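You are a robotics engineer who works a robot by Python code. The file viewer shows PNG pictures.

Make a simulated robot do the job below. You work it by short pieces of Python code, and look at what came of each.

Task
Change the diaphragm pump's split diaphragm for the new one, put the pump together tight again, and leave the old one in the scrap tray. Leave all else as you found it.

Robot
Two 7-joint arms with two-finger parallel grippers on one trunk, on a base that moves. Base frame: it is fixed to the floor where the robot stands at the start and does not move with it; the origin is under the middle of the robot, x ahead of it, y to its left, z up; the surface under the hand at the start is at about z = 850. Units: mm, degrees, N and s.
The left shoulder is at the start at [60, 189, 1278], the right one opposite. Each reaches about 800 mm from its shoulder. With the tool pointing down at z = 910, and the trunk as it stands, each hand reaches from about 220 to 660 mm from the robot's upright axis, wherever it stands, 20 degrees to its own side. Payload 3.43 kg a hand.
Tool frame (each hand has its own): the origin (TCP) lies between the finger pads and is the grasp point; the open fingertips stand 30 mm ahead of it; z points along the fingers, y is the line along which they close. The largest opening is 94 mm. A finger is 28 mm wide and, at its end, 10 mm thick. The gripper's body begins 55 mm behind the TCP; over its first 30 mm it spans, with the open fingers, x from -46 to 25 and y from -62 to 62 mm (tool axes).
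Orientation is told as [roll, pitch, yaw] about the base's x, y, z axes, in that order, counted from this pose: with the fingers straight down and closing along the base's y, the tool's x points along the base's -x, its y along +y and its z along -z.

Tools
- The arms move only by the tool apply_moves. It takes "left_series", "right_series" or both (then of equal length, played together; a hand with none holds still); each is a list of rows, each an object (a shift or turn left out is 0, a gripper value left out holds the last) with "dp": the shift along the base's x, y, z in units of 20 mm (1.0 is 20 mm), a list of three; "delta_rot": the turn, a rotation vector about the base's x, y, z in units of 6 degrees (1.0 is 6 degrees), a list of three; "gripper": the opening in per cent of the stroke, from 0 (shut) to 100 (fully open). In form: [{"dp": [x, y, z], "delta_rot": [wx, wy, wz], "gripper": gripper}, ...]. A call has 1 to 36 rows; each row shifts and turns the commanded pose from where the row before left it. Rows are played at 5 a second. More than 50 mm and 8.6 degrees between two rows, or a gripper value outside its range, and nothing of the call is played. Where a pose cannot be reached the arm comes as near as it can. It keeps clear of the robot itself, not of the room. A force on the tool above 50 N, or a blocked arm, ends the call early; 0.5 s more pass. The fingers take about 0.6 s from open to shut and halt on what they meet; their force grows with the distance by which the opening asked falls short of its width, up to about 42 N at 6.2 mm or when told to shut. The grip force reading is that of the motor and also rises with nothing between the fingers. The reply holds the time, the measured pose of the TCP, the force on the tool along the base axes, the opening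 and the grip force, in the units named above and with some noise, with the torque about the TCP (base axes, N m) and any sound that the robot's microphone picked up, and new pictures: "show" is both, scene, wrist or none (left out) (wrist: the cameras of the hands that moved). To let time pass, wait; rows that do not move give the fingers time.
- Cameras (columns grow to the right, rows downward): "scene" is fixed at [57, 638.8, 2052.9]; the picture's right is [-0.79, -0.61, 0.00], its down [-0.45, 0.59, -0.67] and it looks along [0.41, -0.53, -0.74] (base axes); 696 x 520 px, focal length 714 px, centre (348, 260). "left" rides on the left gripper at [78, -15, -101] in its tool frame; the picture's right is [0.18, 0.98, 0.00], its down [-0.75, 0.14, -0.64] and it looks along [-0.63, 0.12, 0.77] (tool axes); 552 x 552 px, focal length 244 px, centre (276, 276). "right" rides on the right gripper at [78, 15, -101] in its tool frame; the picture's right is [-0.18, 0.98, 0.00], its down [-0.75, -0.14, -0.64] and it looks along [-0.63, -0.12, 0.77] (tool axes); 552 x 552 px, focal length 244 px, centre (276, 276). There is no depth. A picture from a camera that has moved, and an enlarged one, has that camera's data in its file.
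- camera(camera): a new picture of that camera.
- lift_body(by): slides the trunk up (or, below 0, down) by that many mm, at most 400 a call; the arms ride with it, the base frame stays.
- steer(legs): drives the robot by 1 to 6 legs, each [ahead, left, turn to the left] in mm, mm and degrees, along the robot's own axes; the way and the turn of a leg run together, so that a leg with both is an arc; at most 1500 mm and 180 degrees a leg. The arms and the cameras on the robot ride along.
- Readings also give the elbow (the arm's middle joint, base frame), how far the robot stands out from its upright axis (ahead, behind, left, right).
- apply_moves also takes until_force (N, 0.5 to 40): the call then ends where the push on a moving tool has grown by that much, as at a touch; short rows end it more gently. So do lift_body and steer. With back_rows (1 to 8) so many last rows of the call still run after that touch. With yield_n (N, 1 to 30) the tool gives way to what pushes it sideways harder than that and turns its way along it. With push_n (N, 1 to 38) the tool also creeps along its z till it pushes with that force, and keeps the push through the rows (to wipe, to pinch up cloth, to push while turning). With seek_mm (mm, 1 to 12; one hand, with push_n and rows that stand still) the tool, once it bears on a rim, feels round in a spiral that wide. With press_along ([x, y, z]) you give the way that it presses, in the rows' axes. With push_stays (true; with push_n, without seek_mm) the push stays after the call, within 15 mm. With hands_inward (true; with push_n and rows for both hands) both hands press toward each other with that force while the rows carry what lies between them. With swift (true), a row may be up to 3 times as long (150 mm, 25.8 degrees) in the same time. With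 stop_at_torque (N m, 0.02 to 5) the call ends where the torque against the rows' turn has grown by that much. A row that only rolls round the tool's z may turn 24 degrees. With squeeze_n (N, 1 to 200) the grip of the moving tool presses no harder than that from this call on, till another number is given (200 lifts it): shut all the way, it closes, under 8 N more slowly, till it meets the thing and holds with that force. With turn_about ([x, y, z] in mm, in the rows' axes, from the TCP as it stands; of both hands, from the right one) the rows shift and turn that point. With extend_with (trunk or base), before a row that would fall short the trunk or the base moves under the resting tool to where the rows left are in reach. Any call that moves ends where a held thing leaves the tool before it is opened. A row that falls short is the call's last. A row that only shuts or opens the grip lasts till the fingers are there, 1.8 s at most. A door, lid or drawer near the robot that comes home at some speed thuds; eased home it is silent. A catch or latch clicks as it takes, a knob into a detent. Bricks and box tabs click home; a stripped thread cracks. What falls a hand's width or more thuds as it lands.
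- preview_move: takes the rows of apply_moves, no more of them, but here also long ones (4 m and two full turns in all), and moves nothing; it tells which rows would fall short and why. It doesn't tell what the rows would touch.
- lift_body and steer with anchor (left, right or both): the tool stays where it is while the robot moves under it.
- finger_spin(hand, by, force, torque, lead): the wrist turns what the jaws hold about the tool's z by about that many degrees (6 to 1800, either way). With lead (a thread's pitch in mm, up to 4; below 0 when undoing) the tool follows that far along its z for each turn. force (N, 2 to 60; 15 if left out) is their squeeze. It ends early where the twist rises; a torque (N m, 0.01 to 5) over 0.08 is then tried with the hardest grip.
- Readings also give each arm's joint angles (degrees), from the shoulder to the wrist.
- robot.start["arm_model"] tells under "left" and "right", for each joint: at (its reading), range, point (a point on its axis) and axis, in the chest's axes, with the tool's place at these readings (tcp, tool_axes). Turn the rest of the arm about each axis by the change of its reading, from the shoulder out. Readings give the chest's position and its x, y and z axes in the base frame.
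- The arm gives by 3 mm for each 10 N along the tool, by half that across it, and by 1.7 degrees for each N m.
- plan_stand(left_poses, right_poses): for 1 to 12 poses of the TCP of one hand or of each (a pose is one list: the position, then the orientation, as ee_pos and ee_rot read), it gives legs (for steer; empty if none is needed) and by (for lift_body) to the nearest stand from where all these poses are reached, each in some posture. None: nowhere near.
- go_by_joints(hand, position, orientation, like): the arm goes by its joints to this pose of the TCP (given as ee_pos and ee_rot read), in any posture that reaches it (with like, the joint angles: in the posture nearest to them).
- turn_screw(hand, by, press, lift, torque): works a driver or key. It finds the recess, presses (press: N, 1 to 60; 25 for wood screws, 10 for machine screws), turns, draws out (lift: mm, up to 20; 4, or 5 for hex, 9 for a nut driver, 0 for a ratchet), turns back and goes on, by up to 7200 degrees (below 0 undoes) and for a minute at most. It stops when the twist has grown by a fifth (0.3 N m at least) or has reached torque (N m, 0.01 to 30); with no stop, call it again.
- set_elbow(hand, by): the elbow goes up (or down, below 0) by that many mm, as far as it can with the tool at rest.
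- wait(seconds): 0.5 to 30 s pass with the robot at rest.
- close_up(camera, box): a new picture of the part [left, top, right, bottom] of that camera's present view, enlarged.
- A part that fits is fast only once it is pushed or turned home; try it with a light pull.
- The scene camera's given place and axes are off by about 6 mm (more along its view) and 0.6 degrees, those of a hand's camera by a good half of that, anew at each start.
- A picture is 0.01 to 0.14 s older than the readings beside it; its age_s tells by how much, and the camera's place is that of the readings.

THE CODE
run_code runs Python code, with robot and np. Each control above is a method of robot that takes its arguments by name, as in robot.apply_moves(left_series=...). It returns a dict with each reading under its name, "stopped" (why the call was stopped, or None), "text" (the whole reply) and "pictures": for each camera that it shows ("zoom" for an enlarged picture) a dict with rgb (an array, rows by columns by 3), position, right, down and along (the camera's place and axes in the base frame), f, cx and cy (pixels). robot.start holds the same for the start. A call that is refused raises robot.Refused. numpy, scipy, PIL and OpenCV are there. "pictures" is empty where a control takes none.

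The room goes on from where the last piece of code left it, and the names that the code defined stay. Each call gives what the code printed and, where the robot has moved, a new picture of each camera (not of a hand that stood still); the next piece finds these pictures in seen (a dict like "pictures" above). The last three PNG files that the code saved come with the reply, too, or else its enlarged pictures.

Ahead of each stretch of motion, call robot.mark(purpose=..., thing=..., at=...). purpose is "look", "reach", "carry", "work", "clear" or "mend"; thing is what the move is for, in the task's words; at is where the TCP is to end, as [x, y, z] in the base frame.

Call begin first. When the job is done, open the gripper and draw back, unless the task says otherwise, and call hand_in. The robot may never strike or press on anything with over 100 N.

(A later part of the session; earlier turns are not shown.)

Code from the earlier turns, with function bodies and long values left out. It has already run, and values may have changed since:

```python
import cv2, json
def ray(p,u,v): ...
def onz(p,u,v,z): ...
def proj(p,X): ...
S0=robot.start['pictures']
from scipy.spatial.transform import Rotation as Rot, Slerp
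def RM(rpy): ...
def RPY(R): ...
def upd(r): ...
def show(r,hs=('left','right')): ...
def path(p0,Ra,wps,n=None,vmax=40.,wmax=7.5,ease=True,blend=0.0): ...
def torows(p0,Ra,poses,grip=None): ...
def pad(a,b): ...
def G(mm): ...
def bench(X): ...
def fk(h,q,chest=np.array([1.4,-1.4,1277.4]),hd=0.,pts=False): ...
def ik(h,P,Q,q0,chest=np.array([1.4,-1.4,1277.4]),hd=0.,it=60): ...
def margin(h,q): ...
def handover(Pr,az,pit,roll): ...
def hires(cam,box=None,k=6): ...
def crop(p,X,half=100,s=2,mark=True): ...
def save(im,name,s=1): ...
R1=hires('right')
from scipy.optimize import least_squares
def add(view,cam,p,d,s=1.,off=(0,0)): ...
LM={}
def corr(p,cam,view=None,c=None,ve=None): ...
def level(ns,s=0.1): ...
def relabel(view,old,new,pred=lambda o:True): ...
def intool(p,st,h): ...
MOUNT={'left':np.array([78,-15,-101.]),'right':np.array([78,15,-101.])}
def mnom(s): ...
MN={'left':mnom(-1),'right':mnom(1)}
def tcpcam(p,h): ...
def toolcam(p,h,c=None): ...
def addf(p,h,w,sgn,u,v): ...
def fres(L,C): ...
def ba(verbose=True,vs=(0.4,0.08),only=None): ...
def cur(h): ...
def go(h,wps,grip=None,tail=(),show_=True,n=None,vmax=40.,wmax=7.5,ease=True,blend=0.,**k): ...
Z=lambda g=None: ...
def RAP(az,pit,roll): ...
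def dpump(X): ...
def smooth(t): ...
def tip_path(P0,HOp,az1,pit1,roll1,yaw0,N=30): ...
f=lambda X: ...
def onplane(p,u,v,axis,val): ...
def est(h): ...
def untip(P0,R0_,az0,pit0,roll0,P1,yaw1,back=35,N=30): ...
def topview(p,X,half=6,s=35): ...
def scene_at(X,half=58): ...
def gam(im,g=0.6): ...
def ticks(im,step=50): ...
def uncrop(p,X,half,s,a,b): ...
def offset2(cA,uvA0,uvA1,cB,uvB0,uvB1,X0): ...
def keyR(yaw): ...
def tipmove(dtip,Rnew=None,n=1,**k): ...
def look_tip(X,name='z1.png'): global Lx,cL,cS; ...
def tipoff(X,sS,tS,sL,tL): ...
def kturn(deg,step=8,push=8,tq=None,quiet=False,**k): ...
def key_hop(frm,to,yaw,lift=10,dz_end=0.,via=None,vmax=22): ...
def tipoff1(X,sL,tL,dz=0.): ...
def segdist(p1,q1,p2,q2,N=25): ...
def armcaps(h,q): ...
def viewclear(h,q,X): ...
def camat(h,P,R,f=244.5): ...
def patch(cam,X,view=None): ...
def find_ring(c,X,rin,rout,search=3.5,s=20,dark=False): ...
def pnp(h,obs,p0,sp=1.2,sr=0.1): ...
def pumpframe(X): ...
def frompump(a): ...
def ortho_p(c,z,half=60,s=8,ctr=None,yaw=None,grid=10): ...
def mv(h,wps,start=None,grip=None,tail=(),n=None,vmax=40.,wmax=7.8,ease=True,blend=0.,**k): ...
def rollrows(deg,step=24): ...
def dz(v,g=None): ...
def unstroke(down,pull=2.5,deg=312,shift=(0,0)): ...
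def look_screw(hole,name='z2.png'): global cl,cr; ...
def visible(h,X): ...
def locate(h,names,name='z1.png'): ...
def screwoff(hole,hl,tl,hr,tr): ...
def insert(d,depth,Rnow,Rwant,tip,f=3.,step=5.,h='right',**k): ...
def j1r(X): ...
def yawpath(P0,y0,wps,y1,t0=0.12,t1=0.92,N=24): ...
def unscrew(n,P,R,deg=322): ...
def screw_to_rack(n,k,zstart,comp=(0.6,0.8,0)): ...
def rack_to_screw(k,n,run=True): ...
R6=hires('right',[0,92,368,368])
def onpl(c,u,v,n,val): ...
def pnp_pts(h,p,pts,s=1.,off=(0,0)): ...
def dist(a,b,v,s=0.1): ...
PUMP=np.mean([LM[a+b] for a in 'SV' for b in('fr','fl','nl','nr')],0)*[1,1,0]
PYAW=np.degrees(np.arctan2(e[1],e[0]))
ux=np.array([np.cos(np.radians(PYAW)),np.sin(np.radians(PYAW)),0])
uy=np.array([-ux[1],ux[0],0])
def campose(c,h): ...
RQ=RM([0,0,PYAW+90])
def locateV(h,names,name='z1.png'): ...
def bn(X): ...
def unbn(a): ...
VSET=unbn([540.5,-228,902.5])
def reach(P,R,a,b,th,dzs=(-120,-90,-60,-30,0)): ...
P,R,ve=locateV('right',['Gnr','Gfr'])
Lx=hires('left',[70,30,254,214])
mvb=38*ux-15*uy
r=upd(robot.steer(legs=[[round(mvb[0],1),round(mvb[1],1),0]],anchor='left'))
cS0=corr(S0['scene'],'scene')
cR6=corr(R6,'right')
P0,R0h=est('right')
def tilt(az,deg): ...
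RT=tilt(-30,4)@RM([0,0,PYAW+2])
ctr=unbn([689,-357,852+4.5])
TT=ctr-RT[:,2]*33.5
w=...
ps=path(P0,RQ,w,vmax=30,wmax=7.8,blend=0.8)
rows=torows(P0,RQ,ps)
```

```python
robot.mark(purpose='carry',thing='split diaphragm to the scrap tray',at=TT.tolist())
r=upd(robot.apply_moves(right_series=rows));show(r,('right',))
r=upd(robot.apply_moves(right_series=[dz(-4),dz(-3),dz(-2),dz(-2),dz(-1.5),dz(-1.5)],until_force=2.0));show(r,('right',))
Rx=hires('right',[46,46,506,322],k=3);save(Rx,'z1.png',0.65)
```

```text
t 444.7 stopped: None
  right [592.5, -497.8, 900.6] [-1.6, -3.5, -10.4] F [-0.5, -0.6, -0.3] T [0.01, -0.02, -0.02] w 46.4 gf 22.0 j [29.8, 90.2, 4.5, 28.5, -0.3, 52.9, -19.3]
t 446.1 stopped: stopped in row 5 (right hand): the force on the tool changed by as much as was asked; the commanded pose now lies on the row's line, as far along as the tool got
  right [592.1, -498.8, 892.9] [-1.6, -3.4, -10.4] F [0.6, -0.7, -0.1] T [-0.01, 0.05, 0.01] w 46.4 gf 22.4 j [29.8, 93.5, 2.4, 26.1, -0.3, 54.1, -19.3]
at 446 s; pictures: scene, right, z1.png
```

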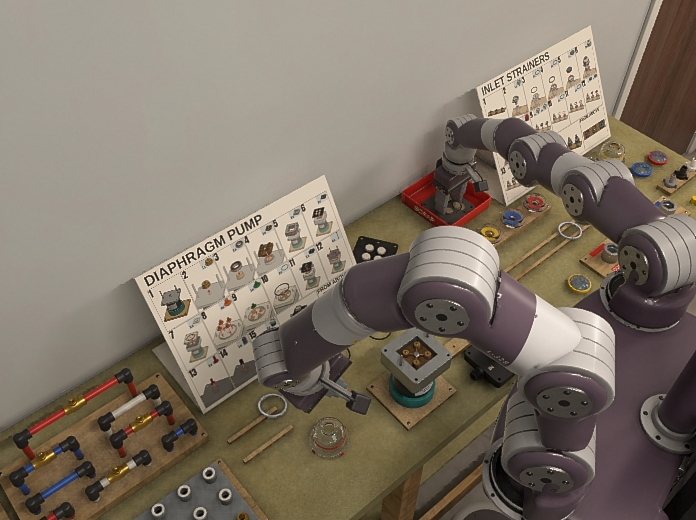

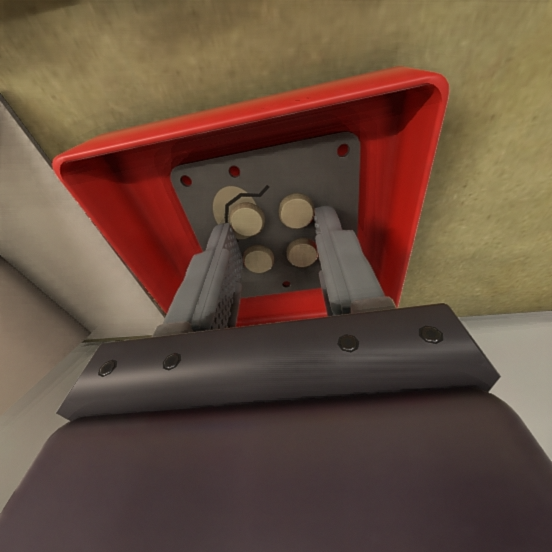

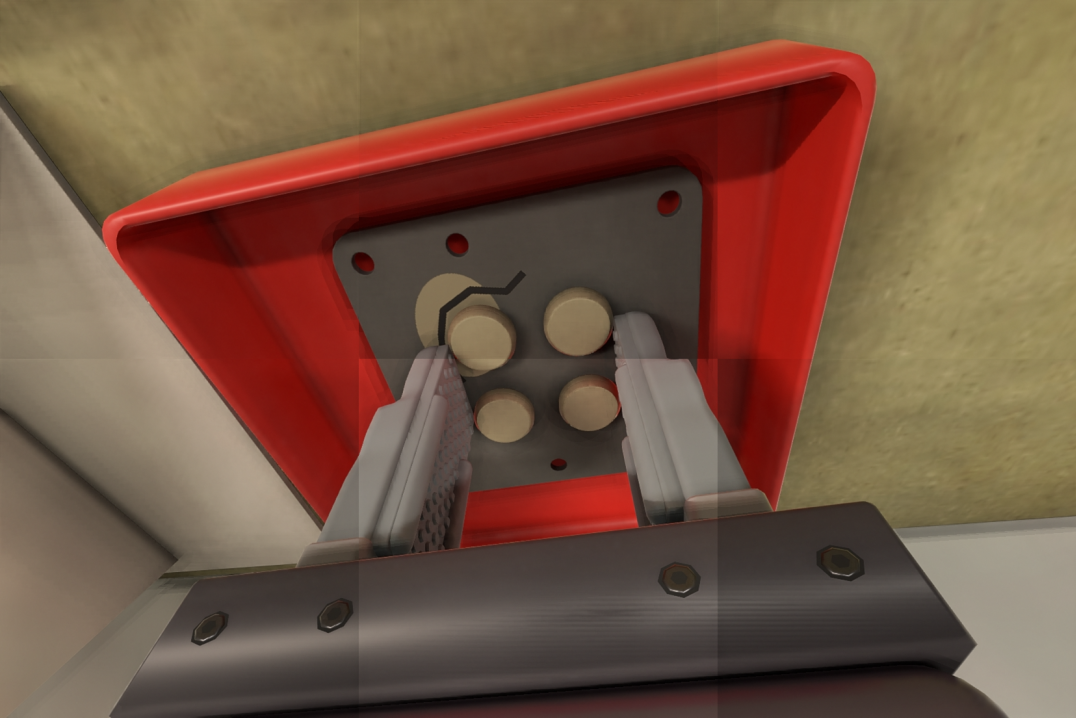

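```python
def onY(c,u,v,Y):
    o,d=ray(c,u,v);return bn(o+d*(Y-o@uy)/(d@uy))
top=onY(cS0,325,176,-19.5);print('board top right',top,'lean',np.degrees(np.arctan2(top[0]-592.5,top[2]-852)))
DYAW=np.degrees(np.arctan2(*(LM['D1']-LM['D0']+LM['D1']*0)[1::-1]));print(DYAW)
DC=(LM['D1']+LM['D3'])/2;print(DC,LM['D4']-DC)
Rd=RM([0,0,-69.9]);Pd=DC*[1,1,0]+[0,0,883.5]
M=Rd@MN['right'];C=Pd+Rd@MOUNT['right']
bot=np.array([592.5,-19.5,852]);u_=(top-bot)/np.linalg.norm(top-bot);n_=np.array([-u_[2],0,u_[0]])
for a in(-18,18):
  for b in(-18,18):
    for c_ in(0,-36):
        q=bn(C+M@np.array([a,b,c_]));print(q.round(),'before the plane',round((q-bot)@n_),'beside the edge',round(-19.5-q[1]))
sc=robot.close_up(camera='scene',box=[410,130,526,217])['pictures']['zoom'];cS=corr(sc,'scene');im=sc['rgb'].copy()
P,R=est('right');M=R@MN['right'];C=P+R@MOUNT['right']
for a in(-18,18):
  for b in(-18,18):
    for c_ in(0,-36): cv2.drawMarker(im,tuple(proj(cS,C+M@np.array([a,b,c_])).round().astype(int)),(255,255,0),cv2.MARKER_CROSS,5,1)
save(im,'z1.png',1.4)
```

```text
board top right [ 737.16  -19.5  1114.51] lean 28.857169498122648
109.97482660125527
[ 647.12 -267.15  853.16] [ 13.58 -37.54   0.01]
[638. -39. 973.] before the plane 18 beside the edge 20
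[ 630.  -18. 1001.] before the plane 39 beside the edge -1
[649. -65. 996.] before the plane 20 beside the edge 46
[ 640.  -44. 1024.] before the plane 41 beside the edge 24
[672. -26. 973.] before the plane -11 beside the edge 6
[ 663.   -4. 1001.] before the plane 10 beside the edge -15
[682. -51. 996.] before the plane -9 beside the edge 32
[ 673.  -30. 1024.] before the plane 12 beside the edge 11
at 446 s; pictures: z1.png
```

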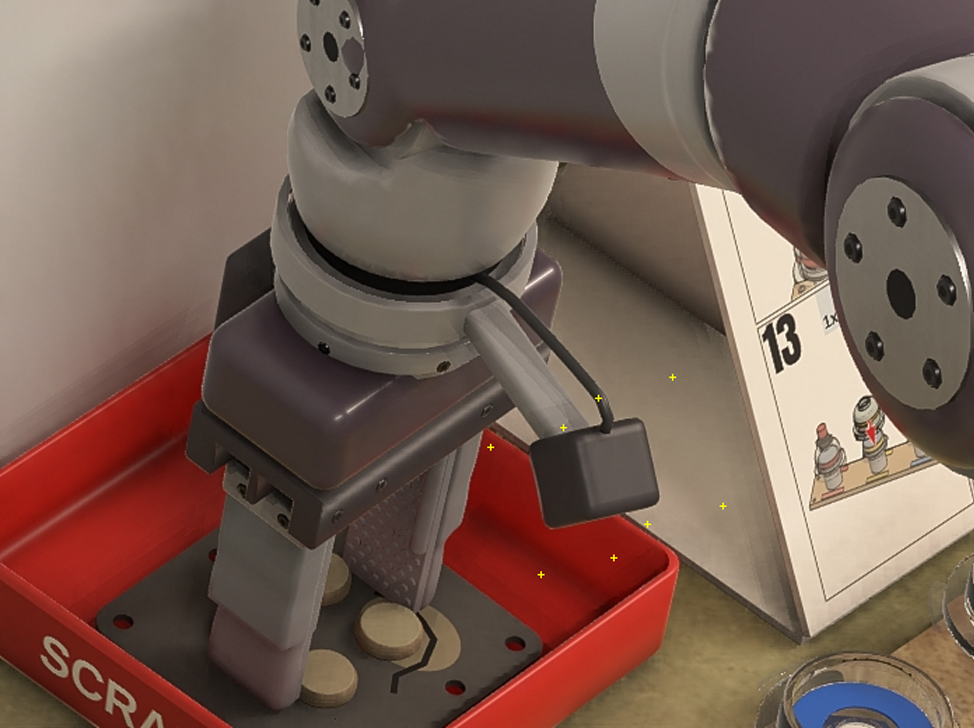

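```python
P0,R0h=est('right')
DY=109.97;Rd=RM([0,0,DY]);tg=DC*[1,1,0]+[0,0,894]
w=[(P0+[-3,1,52],R0h),(P0+(tg-P0)*[0.45,0.45,0]+[-12,3,62],RM([0,0,30])),(tg+[-3,-8,35],RM([0,0,100])),(tg+[0,0,14],Rd),(tg,Rd)]
ps=path(P0,R0h,w,vmax=26,wmax=13,blend=0.5);print([bn(q).round() for q,Q in ps])
rows=torows(P0,R0h,ps,G(58))+[Z()]
pv=robot.preview_move(right_series=rows+[dz(-11)])['text'];print(pv)
if pv.startswith('every'):
    robot.mark(purpose='clear',thing='split diaphragm in the scrap tray',at=(P0+[0,0,50]).tolist())
    r=upd(robot.apply_moves(right_series=[Z(G(58))]));show(r,('right',))
    robot.mark(purpose='reach',thing='new diaphragm',at=(DC*[1,1,0]+[0,0,884]).tolist())
    r=upd(robot.apply_moves(right_series=rows,swift=True));show(r,('right',))
    RN=hires('right',[138,46,414,322]);save(RN,'z2.png',0.6)
    P,R,ve=locateV('right',['D0','D3','D4'])
```

```text
[array([ 686., -357.,  906.]), array([ 685., -357.,  928.]), array([ 683., -347.,  944.]), array([ 681., -323.,  947.]), array([ 680., -299.,  950.]), array([ 678., -274.,  952.]), array([ 677., -250.,  953.]), array([ 678., -228.,  950.]), array([ 680., -207.,  945.]), array([ 683., -185.,  941.]), array([ 685., -164.,  936.]), array([ 687., -142.,  932.]), array([ 689., -125.,  921.]), array([ 690., -120.,  904.]), array([ 690., -119.,  894.])]
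every row is in reach
t 446.8 stopped: None
  right [591.9, -499.1, 892.5] [-1.9, -3.9, -10.3] F [-0.1, 0.1, 0.2] T [0.0, -0.02, -0.01] w 58.8 gf 0.1 j [29.8, 92.5, 3.4, 26.8, -0.5, 52.9, -19.1]
t 450.1 stopped: None
  right [646.2, -266.5, 895.0] [0.0, -0.5, 109.7] F [0.5, 0.7, 0.5] T [-0.02, 0.0, -0.03] w 58.8 gf 0.0 j [5.8, 91.1, 1.3, 33.4, 0.5, 54.3, -115.8]
located [ 646.31 -265.34  893.39] [ 311.06 -179.33  893.39] [  0.15  -0.43 109.77] res [-0.9 -1.8 -1.1 -0.3  3.5  3.2] readings [ 646.27 -266.01  893.41]
at 450 s; pictures: scene, right, z2.png, z1.png
```

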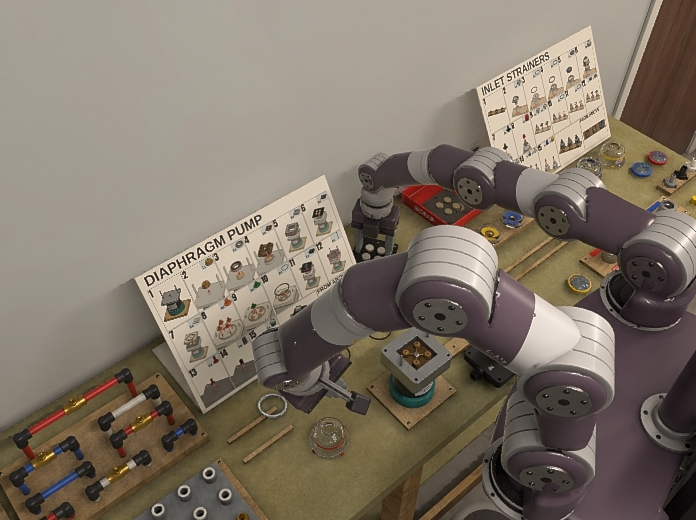

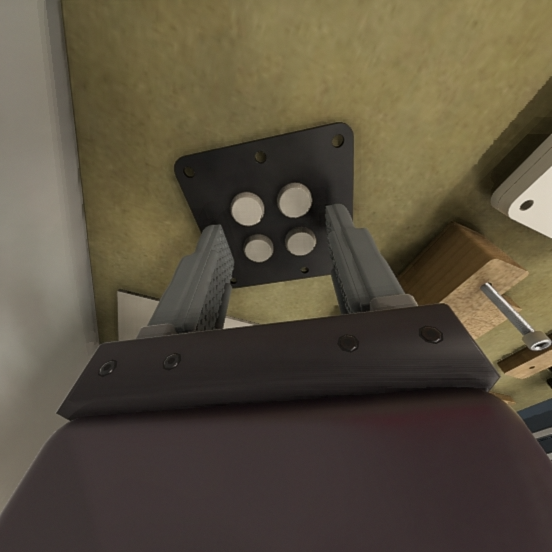

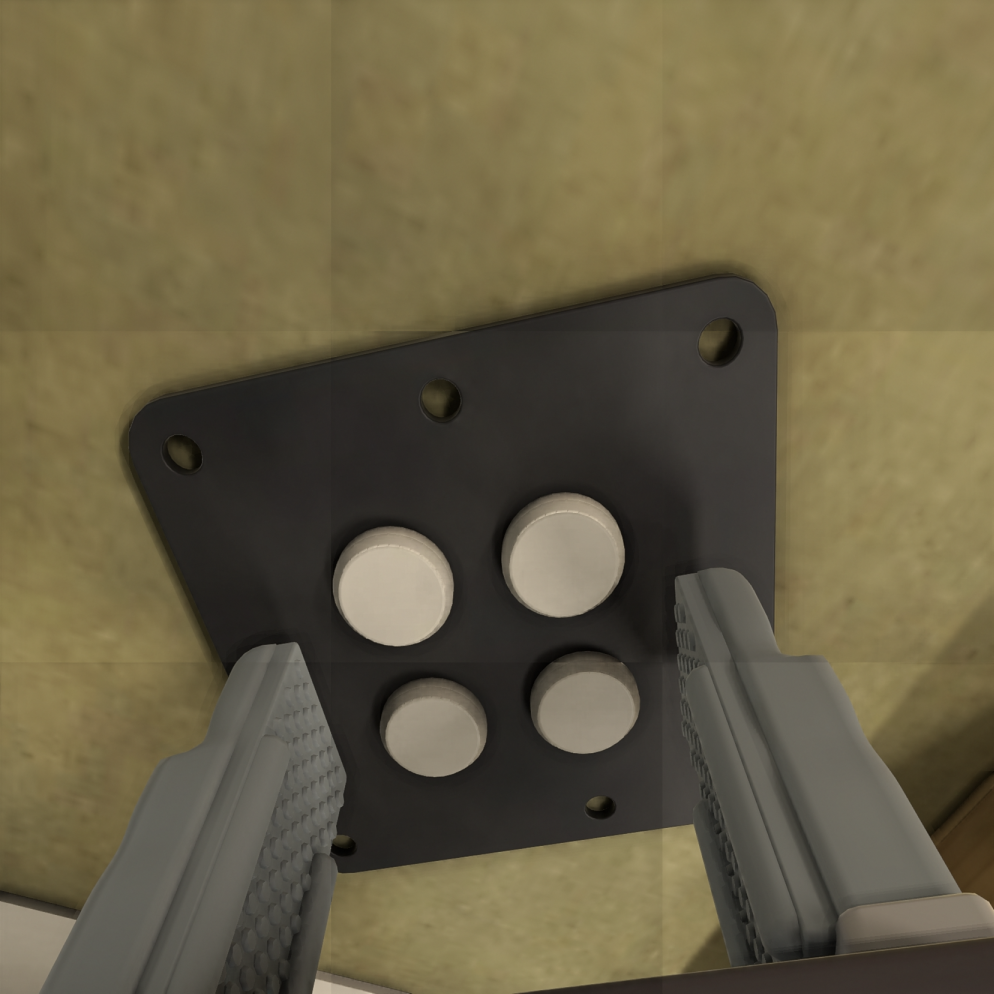

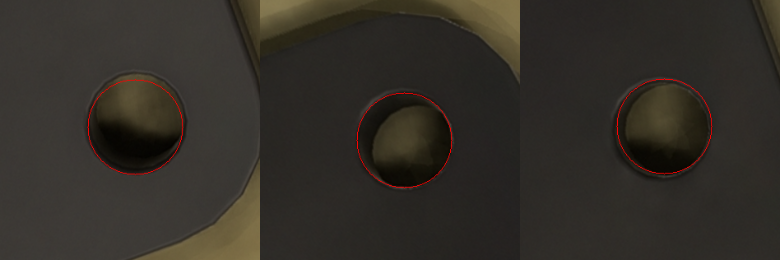

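```python
def fit_obj(p,h,pts,s,R0o,t0,sr=3.):
    """pose of an object in the tool frame from model points"""
    tc=toolcam(p,h);Xm=np.array([m for m,_ in pts],float);uv=(np.array([q for _,q in pts])+.5)/s
    def f(x):
        Rr=Rot.from_rotvec(np.radians(x[3:])).as_matrix()@R0o
        return np.r_[np.concatenate([proj(tc,Rr@m+x[:3])-q for m,q in zip(Xm,uv)])/1.5,x[3:]/sr]
    o=least_squares(f,np.r_[t0,0,0,0]);x=o.x
    print('in tool: at',x[:3],'turned',x[3:],'res',(o.fun[:-3]*1.5).round(1))
    return x[:3],Rot.from_rotvec(np.radians(x[3:])).as_matrix()@R0o
Rdo=Rot.from_euler('z',DY-270,degrees=True).as_matrix()
RO_N=Rd.T@Rdo
t,Ro=fit_obj(RN,'right',[((-40,40,0),(182,454)),((0,40,0),(440,401)),((40,40,0),(720,342)),((13.8,-40,0),(600,806)),((-14,14,4.8),(393,594)),((14,14,4.8),(562,562)),((-14,-14,4.8),(433,735)),((14,-14,4.8),(585,711))],0.6,RO_N,[0,0,40])
P,R=est('right');print('diaphragm tilt in world by readings',(R@Ro)[:,2])
```

```text
in tool: at [ 2.19 -0.25 41.22] turned [-0.36  0.65 -0.45] res [ 1.8 -0.4  0.3 -2.1 -1.3 -1.4 -1.2 -1.2 -1.9  1.6  1.6  3.2 -0.2  0.5  0.8  0. ]
diaphragm tilt in world by readings [0.01 0.01 1.  ]
at 450 s; pictures: none, as the robot has not moved
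```

```python
sh=R@np.array([1.9,-0.25,0]);w=np.degrees(Rot.from_matrix(Rd@R.T).as_rotvec())
rows=[{'dp':[sh[0]/20,sh[1]/20,-4/20],'delta_rot':(w*0.8/6).tolist()},dz(-3.5),dz(-1.5),dz(-1),dz(-1),dz(-1),dz(-1),dz(-1),dz(0.3)]
r=upd(robot.apply_moves(right_series=rows,until_force=2.5,back_rows=1));show(r,('right',))
r=upd(robot.apply_moves(right_series=[Z(0)],squeeze_n=25));show(r,('right',))
RN=hires('right',[138,46,414,322]);save(RN,'z2.png',0.6)
```

```text
t 453.1 stopped: None
  right [648.2, -268.1, 882.0] [0.1, 0.0, 110.3] F [-0.3, -0.1, -0.9] T [0.01, 0.01, -0.02] w 58.4 gf 0.1 j [6.0, 94.9, -0.4, 30.1, 0.0, 55.3, -116.2]
t 454.0 stopped: None
  right [647.9, -268.1, 882.1] [0.2, 0.0, 110.3] F [0.7, 0.5, 1.2] T [-0.01, 0.0, -0.01] w 46.2 gf 24.5 j [6.0, 95.2, -0.6, 29.8, 0.0, 55.6, -116.1]
at 454 s; pictures: scene, right, z2.png
```

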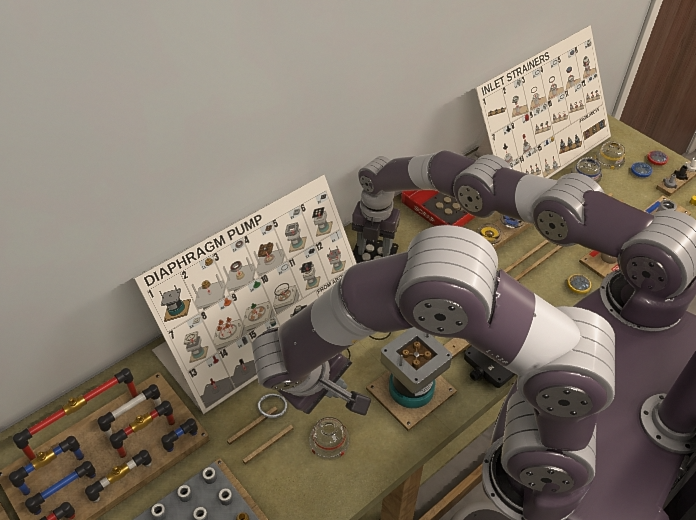

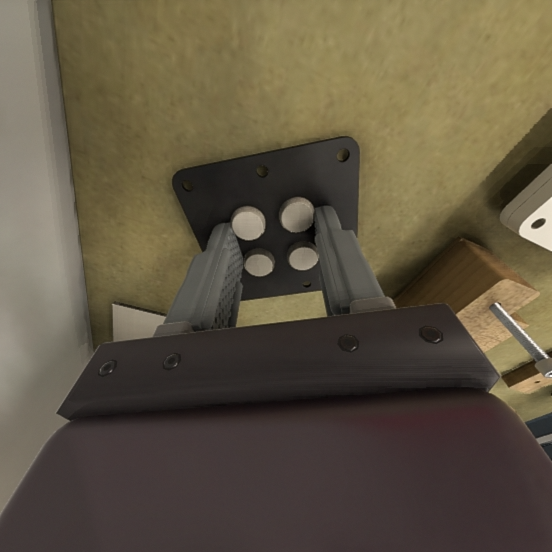

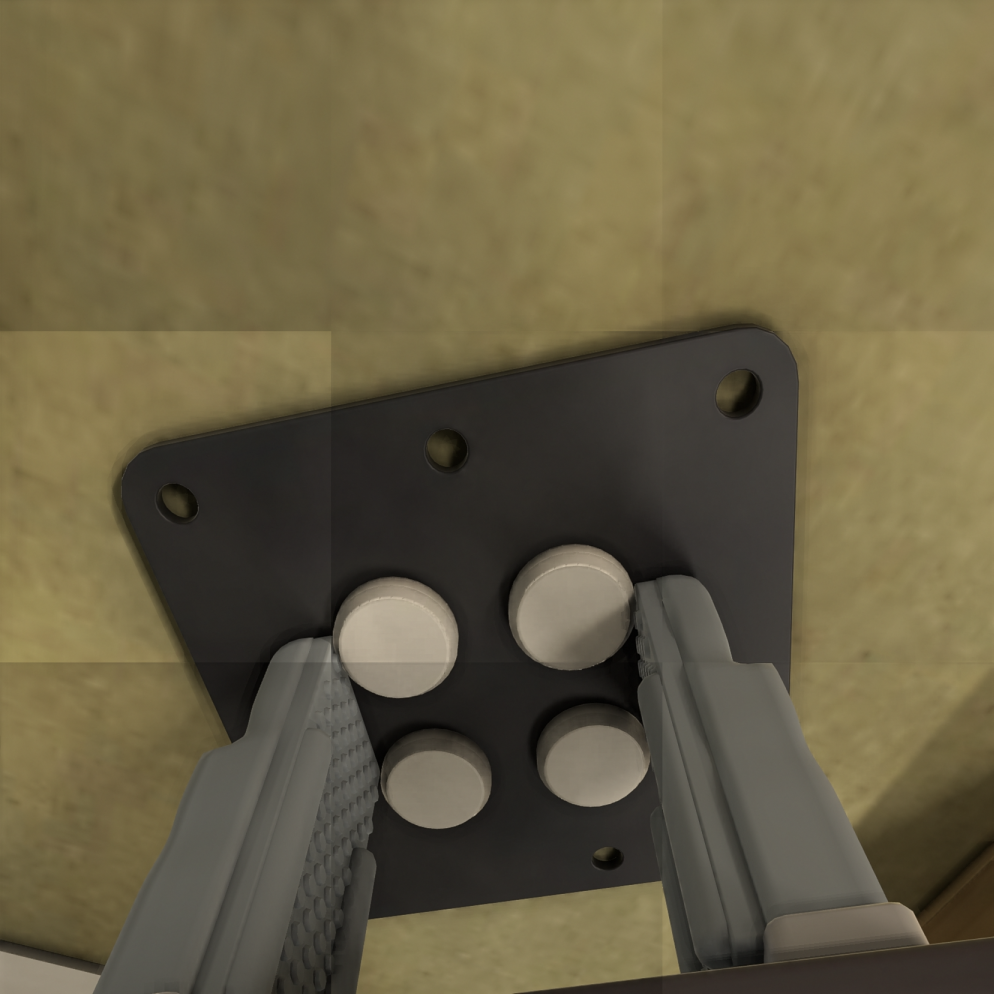

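```python
t,Ro=fit_obj(RN,'right',[((-40,40,0),(177,503)),((0,40,0),(447,451)),((40,40,0),(739,393)),((13.8,-40,0),(608,858)),((-14,14,4.8),(396,647)),((14,14,4.8),(572,616)),((-14,-14,4.8),(436,789)),((14,-14,4.8),(593,764))],0.6,RO_N,[0,0,30])
DN=(t.copy(),Ro.copy())
P0=DC*[1,1,0]+[0,0,883.3];P0[:2]+=(-Rd@np.array([t[0],t[1],0]))[:2]
RQ2=RM([0,0,PYAW-90])
tg=PUMP+[0,0,1009.7+3+4+t[2]]-RQ2@np.array([t[0],t[1],0]);print(tg)
pts=[P0+[-3,0,30],P0+[-22,0,95],unbn([560,-122,1020]),unbn([440,20,1075]),tg+[0,0,22],tg]
w=yawpath(P0,DY,pts,PYAW-90,0.19,0.86)
ps=path(P0,Rd,w,vmax=26,wmax=13,blend=0.6);print([(bn(q).round().tolist(),round(RPY(Q)[2])) for q,Q in ps])
rows=torows(P0,Rd,ps)+[Z()]
pv=robot.preview_move(right_series=rows)['text'];print(pv,len(rows))
```

```text
in tool: at [-1.96  0.05 30.61] turned [ 0.03 -0.12 -0.08] res [ 1.5  0.  -0.1 -1.8 -1.4 -0.9 -1.9 -1.1 -2.2  1.3  1.9  2.2 -0.3 -0.8  2.4  1.3]
[ 382.37  -20.4  1047.31]
[([690.0, -121.0, 897.0], 110), ([686.0, -122.0, 919.0], 110), ([680.0, -123.0, 943.0], 110), ([673.0, -125.0, 967.0], 110), ([660.0, -125.0, 982.0], 102), ([641.0, -125.0, 989.0], 90), ([622.0, -124.0, 996.0], 78), ([604.0, -123.0, 1003.0], 65), ([585.0, -123.0, 1010.0], 53), ([567.0, -122.0, 1017.0], 40), ([552.0, -112.0, 1024.0], 28), ([540.0, -98.0, 1029.0], 15), ([527.0, -83.0, 1035.0], 3), ([515.0, -69.0, 1041.0], -10), ([503.0, -54.0, 1046.0], -22), ([490.0, -39.0, 1052.0], -35), ([478.0, -25.0, 1058.0], -47), ([466.0, -10.0, 1063.0], -60), ([453.0, 4.0, 1069.0], -72), ([440.0, 19.0, 1074.0], -85), ([423.0, 32.0, 1073.0], -97), ([403.0, 46.0, 1072.0], -103), ([384.0, 59.0, 1068.0], -103), ([378.0, 64.0, 1057.0], -103), ([378.0, 64.0, 1047.0], -103)]
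every row is in reach 26
at 454 s; pictures: scene
```

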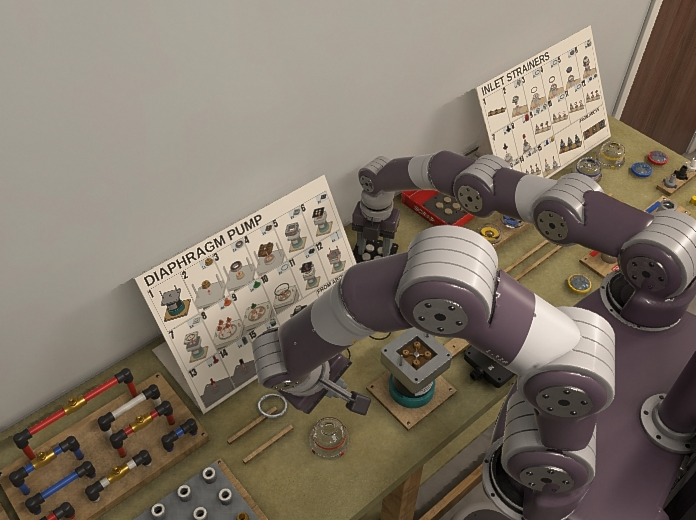

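```python
robot.mark(purpose='carry',thing='new diaphragm',at=(tg*[1,1,0]+[0,0,1014]).tolist())
r=upd(robot.apply_moves(right_series=rows,swift=True));show(r,('right',))
r=upd(robot.wait(seconds=0.5))
RN=hires('right',[138,46,414,322]);save(RN,'z1.png',0.65)
LN=hires('left',[70,30,254,214]);save(LN,'z2.png',0.9)
```

```text
t 460.2 stopped: None
  right [383.1, -19.1, 1047.9] [0.1, -0.1, -102.6] F [-0.1, -0.9, -0.3] T [0.02, 0.04, 0.01] w 46.2 gf 24.8 j [-33.5, 26.0, 25.1, 107.6, -0.1, 21.3, 136.3]
at 461 s; pictures: scene, right, z1.png, z2.png
```

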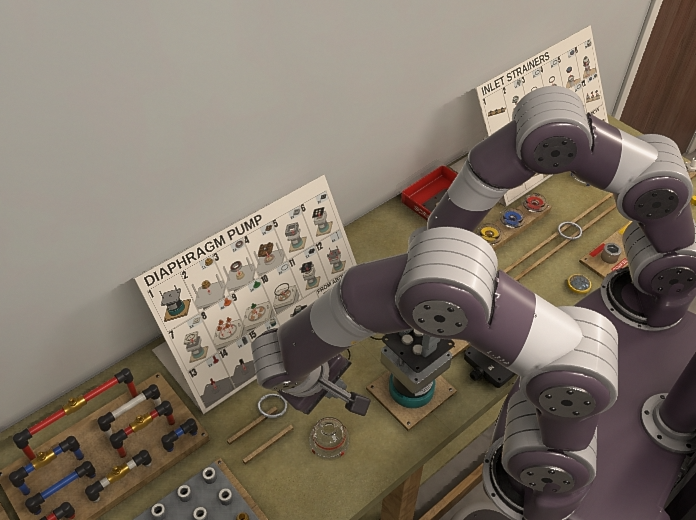

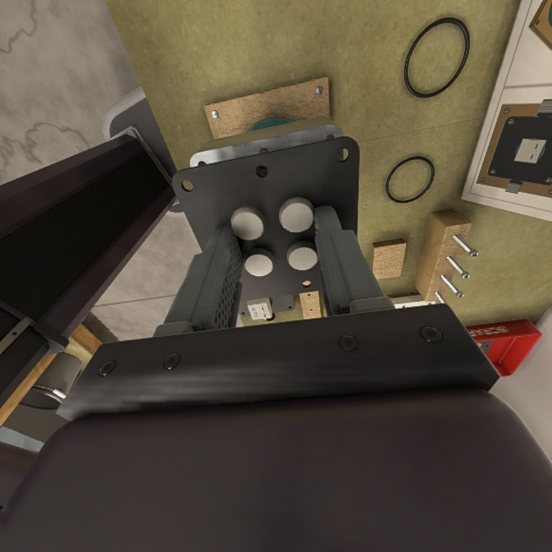

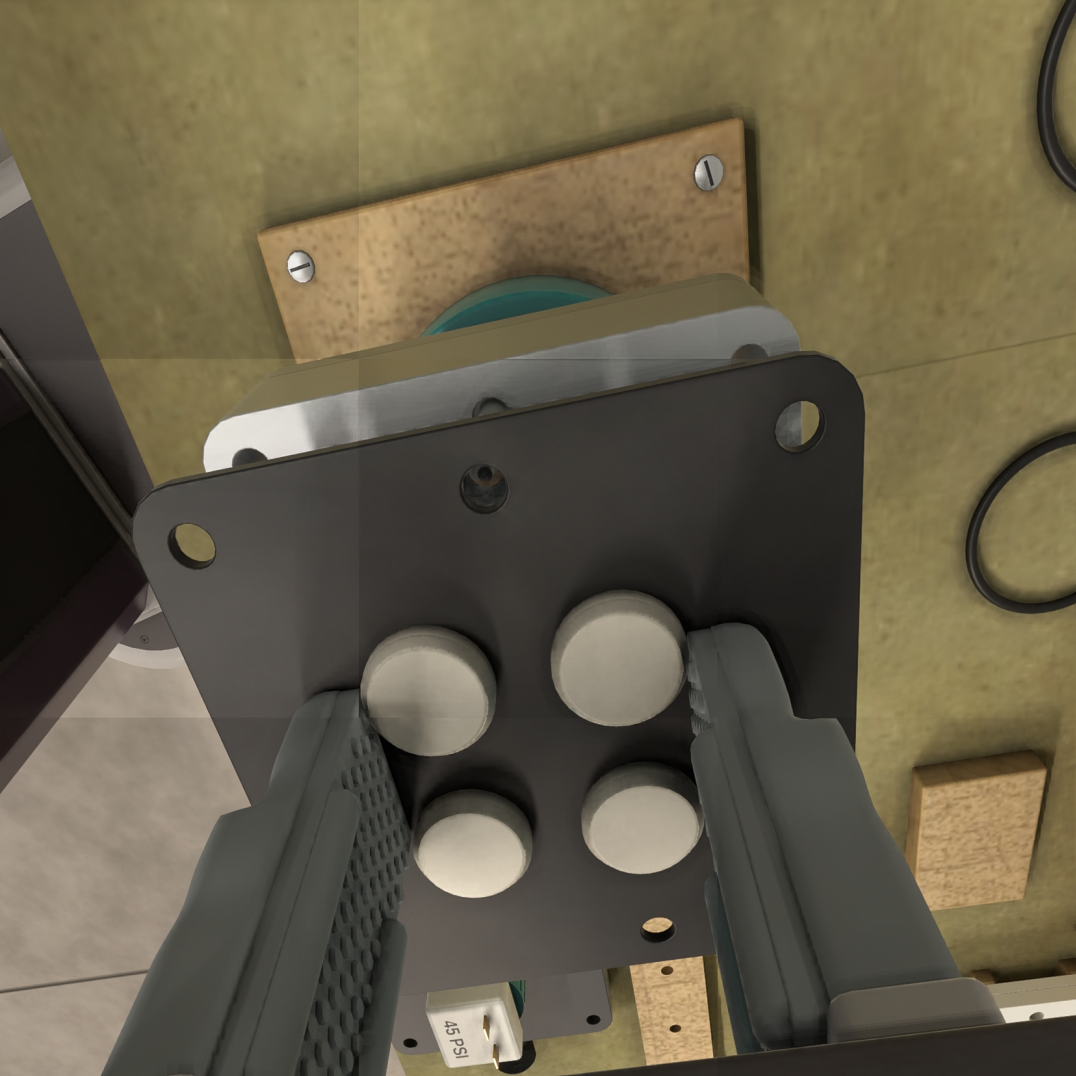

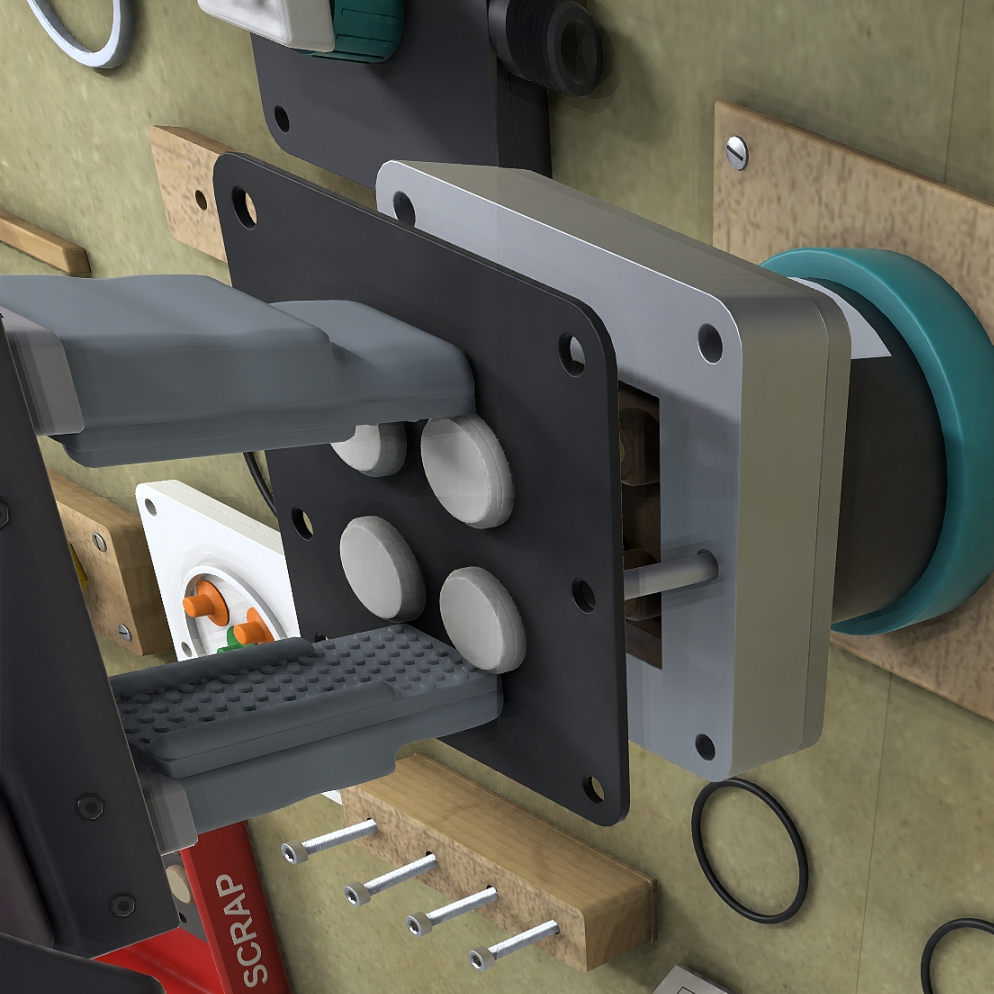

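```python
for n,(a,b) in dict(nr=(-40,-40),nl=(-40,40),fl=(40,40),fr=(40,-40)).items(): LM['U'+n]=frompump([a,b,980.5])
RPO=Rot.from_euler('z',PYAW,degrees=True).as_matrix()
def joint(views,z0,sr=1.0):
    """views: [(picture,hand,scale,[(landmark,uv)],[(model point,uv)])] -> object's pose in the pump frame"""
    def f(x):
        Rr=RPO@Rot.from_rotvec(np.radians(x[3:6])).as_matrix();T=frompump([x[0],x[1],x[2]]);out=[]
        for i,(p,h,s,lm,ob) in enumerate(views):
            ve=x[6+6*i:12+6*i];c=corr(p,h,ve=ve)
            out+=[(proj(c,LM[n])-(np.array(q)+.5)/s)/1.3 for n,q in lm]+[(proj(c,Rr@np.array(m,float)+T)-(np.array(q)+.5)/s)/1.3 for m,q in ob]+[ve[:3]/1.2,ve[3:]/0.1]
        return np.concatenate(out+[x[3:6]/sr])
    o=least_squares(f,np.r_[0,0,z0,0,0,0,np.zeros(6*len(views))],loss='soft_l1',f_scale=2);x=o.x
    sd=np.sqrt(np.diag(np.linalg.inv(o.jac.T@o.jac)))
    print('object in pump frame',x[:3],'turned',x[3:6],'+-',sd[:6],'\n res',o.fun.round(1));return x
print([(n,(proj(corr(RN,'right'),LM[n])*.65).round()) for n in('T1','T2','T3','T4')])
x=joint([(RN,'right',0.65,[('Bnl',(301,266)),('Bfl',(709,172)),('PinL',(485,472))],[((-40,40,0),(192,545)),((0,40,0),(484,488)),((40,40,0),(800,426)),((13.8,-40,0),(657,930))]),
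         (LN,'left',0.9,[('Bnr',(736,153)),('T4',(201,200)),('Unr',(404,208)),('Unl',(710,342)),('Ufl',(705,746))],[((-40,-40,0),(245,207)),((-40,40,0),(572,354)),((0,40,0),(584,595)),((40,40,0),(594,789)),((13.8,-40,0),(304,523))])],1016.7)
```

```text
[('T1', array([661., 907.])), ('T2', array([671., 972.])), ('T3', array([ 679., 1031.])), ('T4', array([ 686., 1083.]))]
object in pump frame [   0.24   -0.   1016.34] turned [-0.04  0.08 -0.05] +- [0.13 0.16 0.3  0.15 0.23 0.1 ] 
 res [-1.   0.8  0.6 -0.  -1.2  1.   0.1  0.1  0.4 -0.4  0.4 -0.5  0.3 -0.5  0.6 -0.1 -1.2 -0.4  0.3 -1.5  0.  -0.5 -0.2 -0.2  1.1  2.6  0.3  1.2  0.5
  0.6  0.1 -0.1 -0.3 -0.5 -0.2 -0.6 -0.4 -0.5 -0.9 -1.2 -0.4 -0.3  0.7 -0.1 -0.6  0.9 -0.   0.1 -0.1]
at 461 s; pictures: none, as the robot has not moved
```

```python
def lower(x,zend,f=3.,over=3.5,h='right',step=5.):
    d=-(x[0]*ux+x[1]*uy);w=-(RPO@x[3:6])*np.array([0.6,0.6,1])
    rest=x[2]-zend-1.5;n=int(np.ceil((rest-9)/step))
    rows=[{'dp':[d[0]/20,d[1]/20,-1.5/20],'delta_rot':(w/6).tolist()},dz(-3),dz(-3)]+[dz(-(rest-9)/n)]*n+[dz(-2),dz(-1.5)]+[dz(-1)]*int(over)
    r=upd(robot.apply_moves(**{h+'_series':rows},until_force=f));show(r,(h,));print(r['text'].split('\n')[-1]);return r
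r=lower(x,983.5)
LN=hires('left',[70,30,254,214]);save(LN,'z2.png',0.9)
```

```text
t 463.6 stopped: stopped in row 12 (right hand): the force on the tool changed by as much as was asked; the commanded pose now lies on the row's line, as far along as the tool got
  right [381.6, -19.7, 1014.9] [0.1, -0.1, -102.6] F [0.4, 0.7, 0.2] T [0.0, -0.03, -0.01] w 46.2 gf 25.0 j [-33.7, 30.6, 27.2, 105.3, -0.2, 16.9, 136.6]
stopped in row 12 (right hand): the force on the tool changed by as much as was asked; the commanded pose now lies on the row's line, as far along as the tool got
at 464 s; pictures: scene, right, z2.png
```

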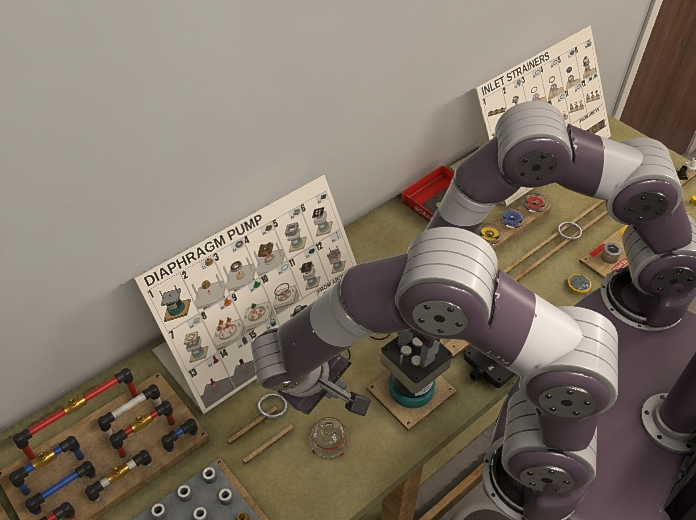

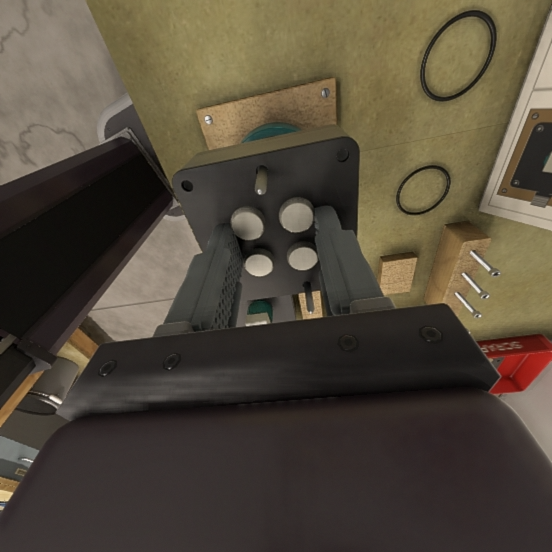

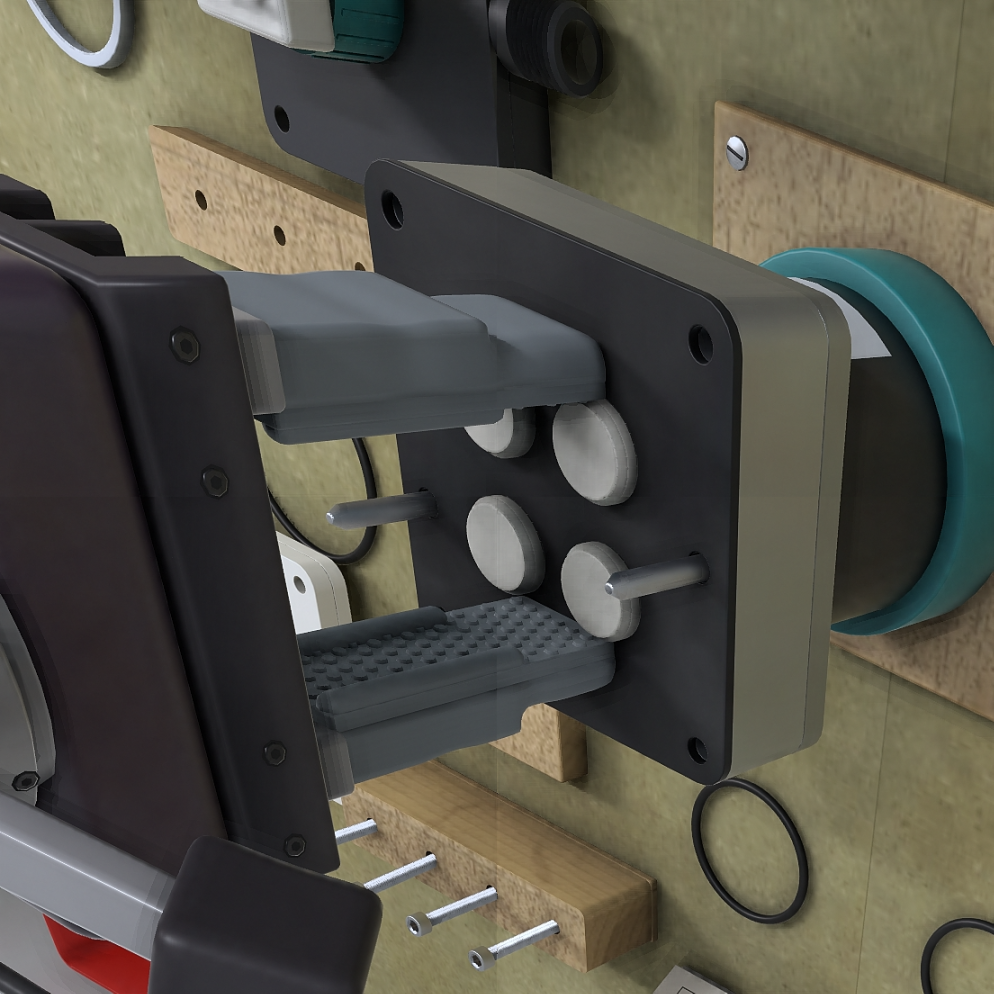

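```python
robot.mark(purpose='work',thing='new diaphragm',at=(tg*[1,1,0]+[0,0,1012]).tolist())
r=upd(robot.apply_moves(right_series=[dz(-2.5),Z()]));show(r,('right',))
robot.mark(purpose='clear',thing='new diaphragm',at=(tg*[1,1,0]+[0,0,1060]).tolist())
r=upd(robot.apply_moves(right_series=[dz(2.8),Z(G(58))]));show(r,('right',))
P0=tg*[1,1,0]+[0,0,1014.2];tv=VSET*[1,1,0]+[0,0,910]
w=[(P0+[0,0,44],RQ2),(P0+(tv-P0)*[0.4,0.4,0]+[0,0,44],RQ2),(tv+[-3,8,60],RQ2),(tv+[0,0,28],RQ2),(tv,RQ2)]
ps=path(P0,RQ2,w,vmax=32,blend=0.4);print([bn(q).round().tolist() for q,Q in ps])
robot.mark(purpose='reach',thing='valve plate',at=(tv-[0,0,7]).tolist())
g=[G(58)]*3+[G(72)]*30
r=upd(robot.apply_moves(right_series=torows(P0,RQ2,ps,g[:len(ps)])+[Z(),Z()]));show(r,('right',))
RN=hires('right',[138,46,414,322]);save(RN,'z1.png',0.6)
LN=hires('left',[70,30,254,214]);save(LN,'z2.png',0.9)
```

```text
t 464.2 stopped: None
  right [381.6, -20.2, 1014.7] [0.2, 0.0, -102.6] F [-1.1, -0.7, 7.1] T [-0.13, -0.23, -0.03] w 46.2 gf 24.4 j [-33.5, 30.7, 27.3, 105.2, 0.0, 16.8, 136.2]
t 465.2 stopped: None
  right [381.4, -19.4, 1014.8] [0.1, -0.1, -102.6] F [0.3, 0.0, -0.1] T [-0.02, 0.05, 0.01] w 58.1 gf 0.0 j [-33.5, 30.5, 27.3, 105.3, -0.1, 16.9, 136.3]
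[[378.0, 64.0, 1031.0], [379.0, 60.0, 1055.0], [393.0, 36.0, 1058.0], [408.0, 9.0, 1058.0], [423.0, -18.0, 1058.0], [438.0, -45.0, 1058.0], [452.0, -70.0, 1049.0], [466.0, -94.0, 1036.0], [479.0, -119.0, 1024.0], [493.0, -143.0, 1011.0], [506.0, -168.0, 998.0], [520.0, -192.0, 985.0], [533.0, -216.0, 971.0], [539.0, -226.0, 945.0], [541.0, -228.0, 922.0], [541.0, -228.0, 910.0]]
t 469.6 stopped: None
  right [478.2, -339.8, 912.1] [0.2, 0.0, -102.7] F [0.1, -0.5, 0.3] T [0.02, 0.05, 0.01] w 72.1 gf 0.0 j [18.7, 53.6, 26.3, 82.9, 0.6, 17.0, 83.4]
at 470 s; pictures: scene, right, z1.png, z2.png
```

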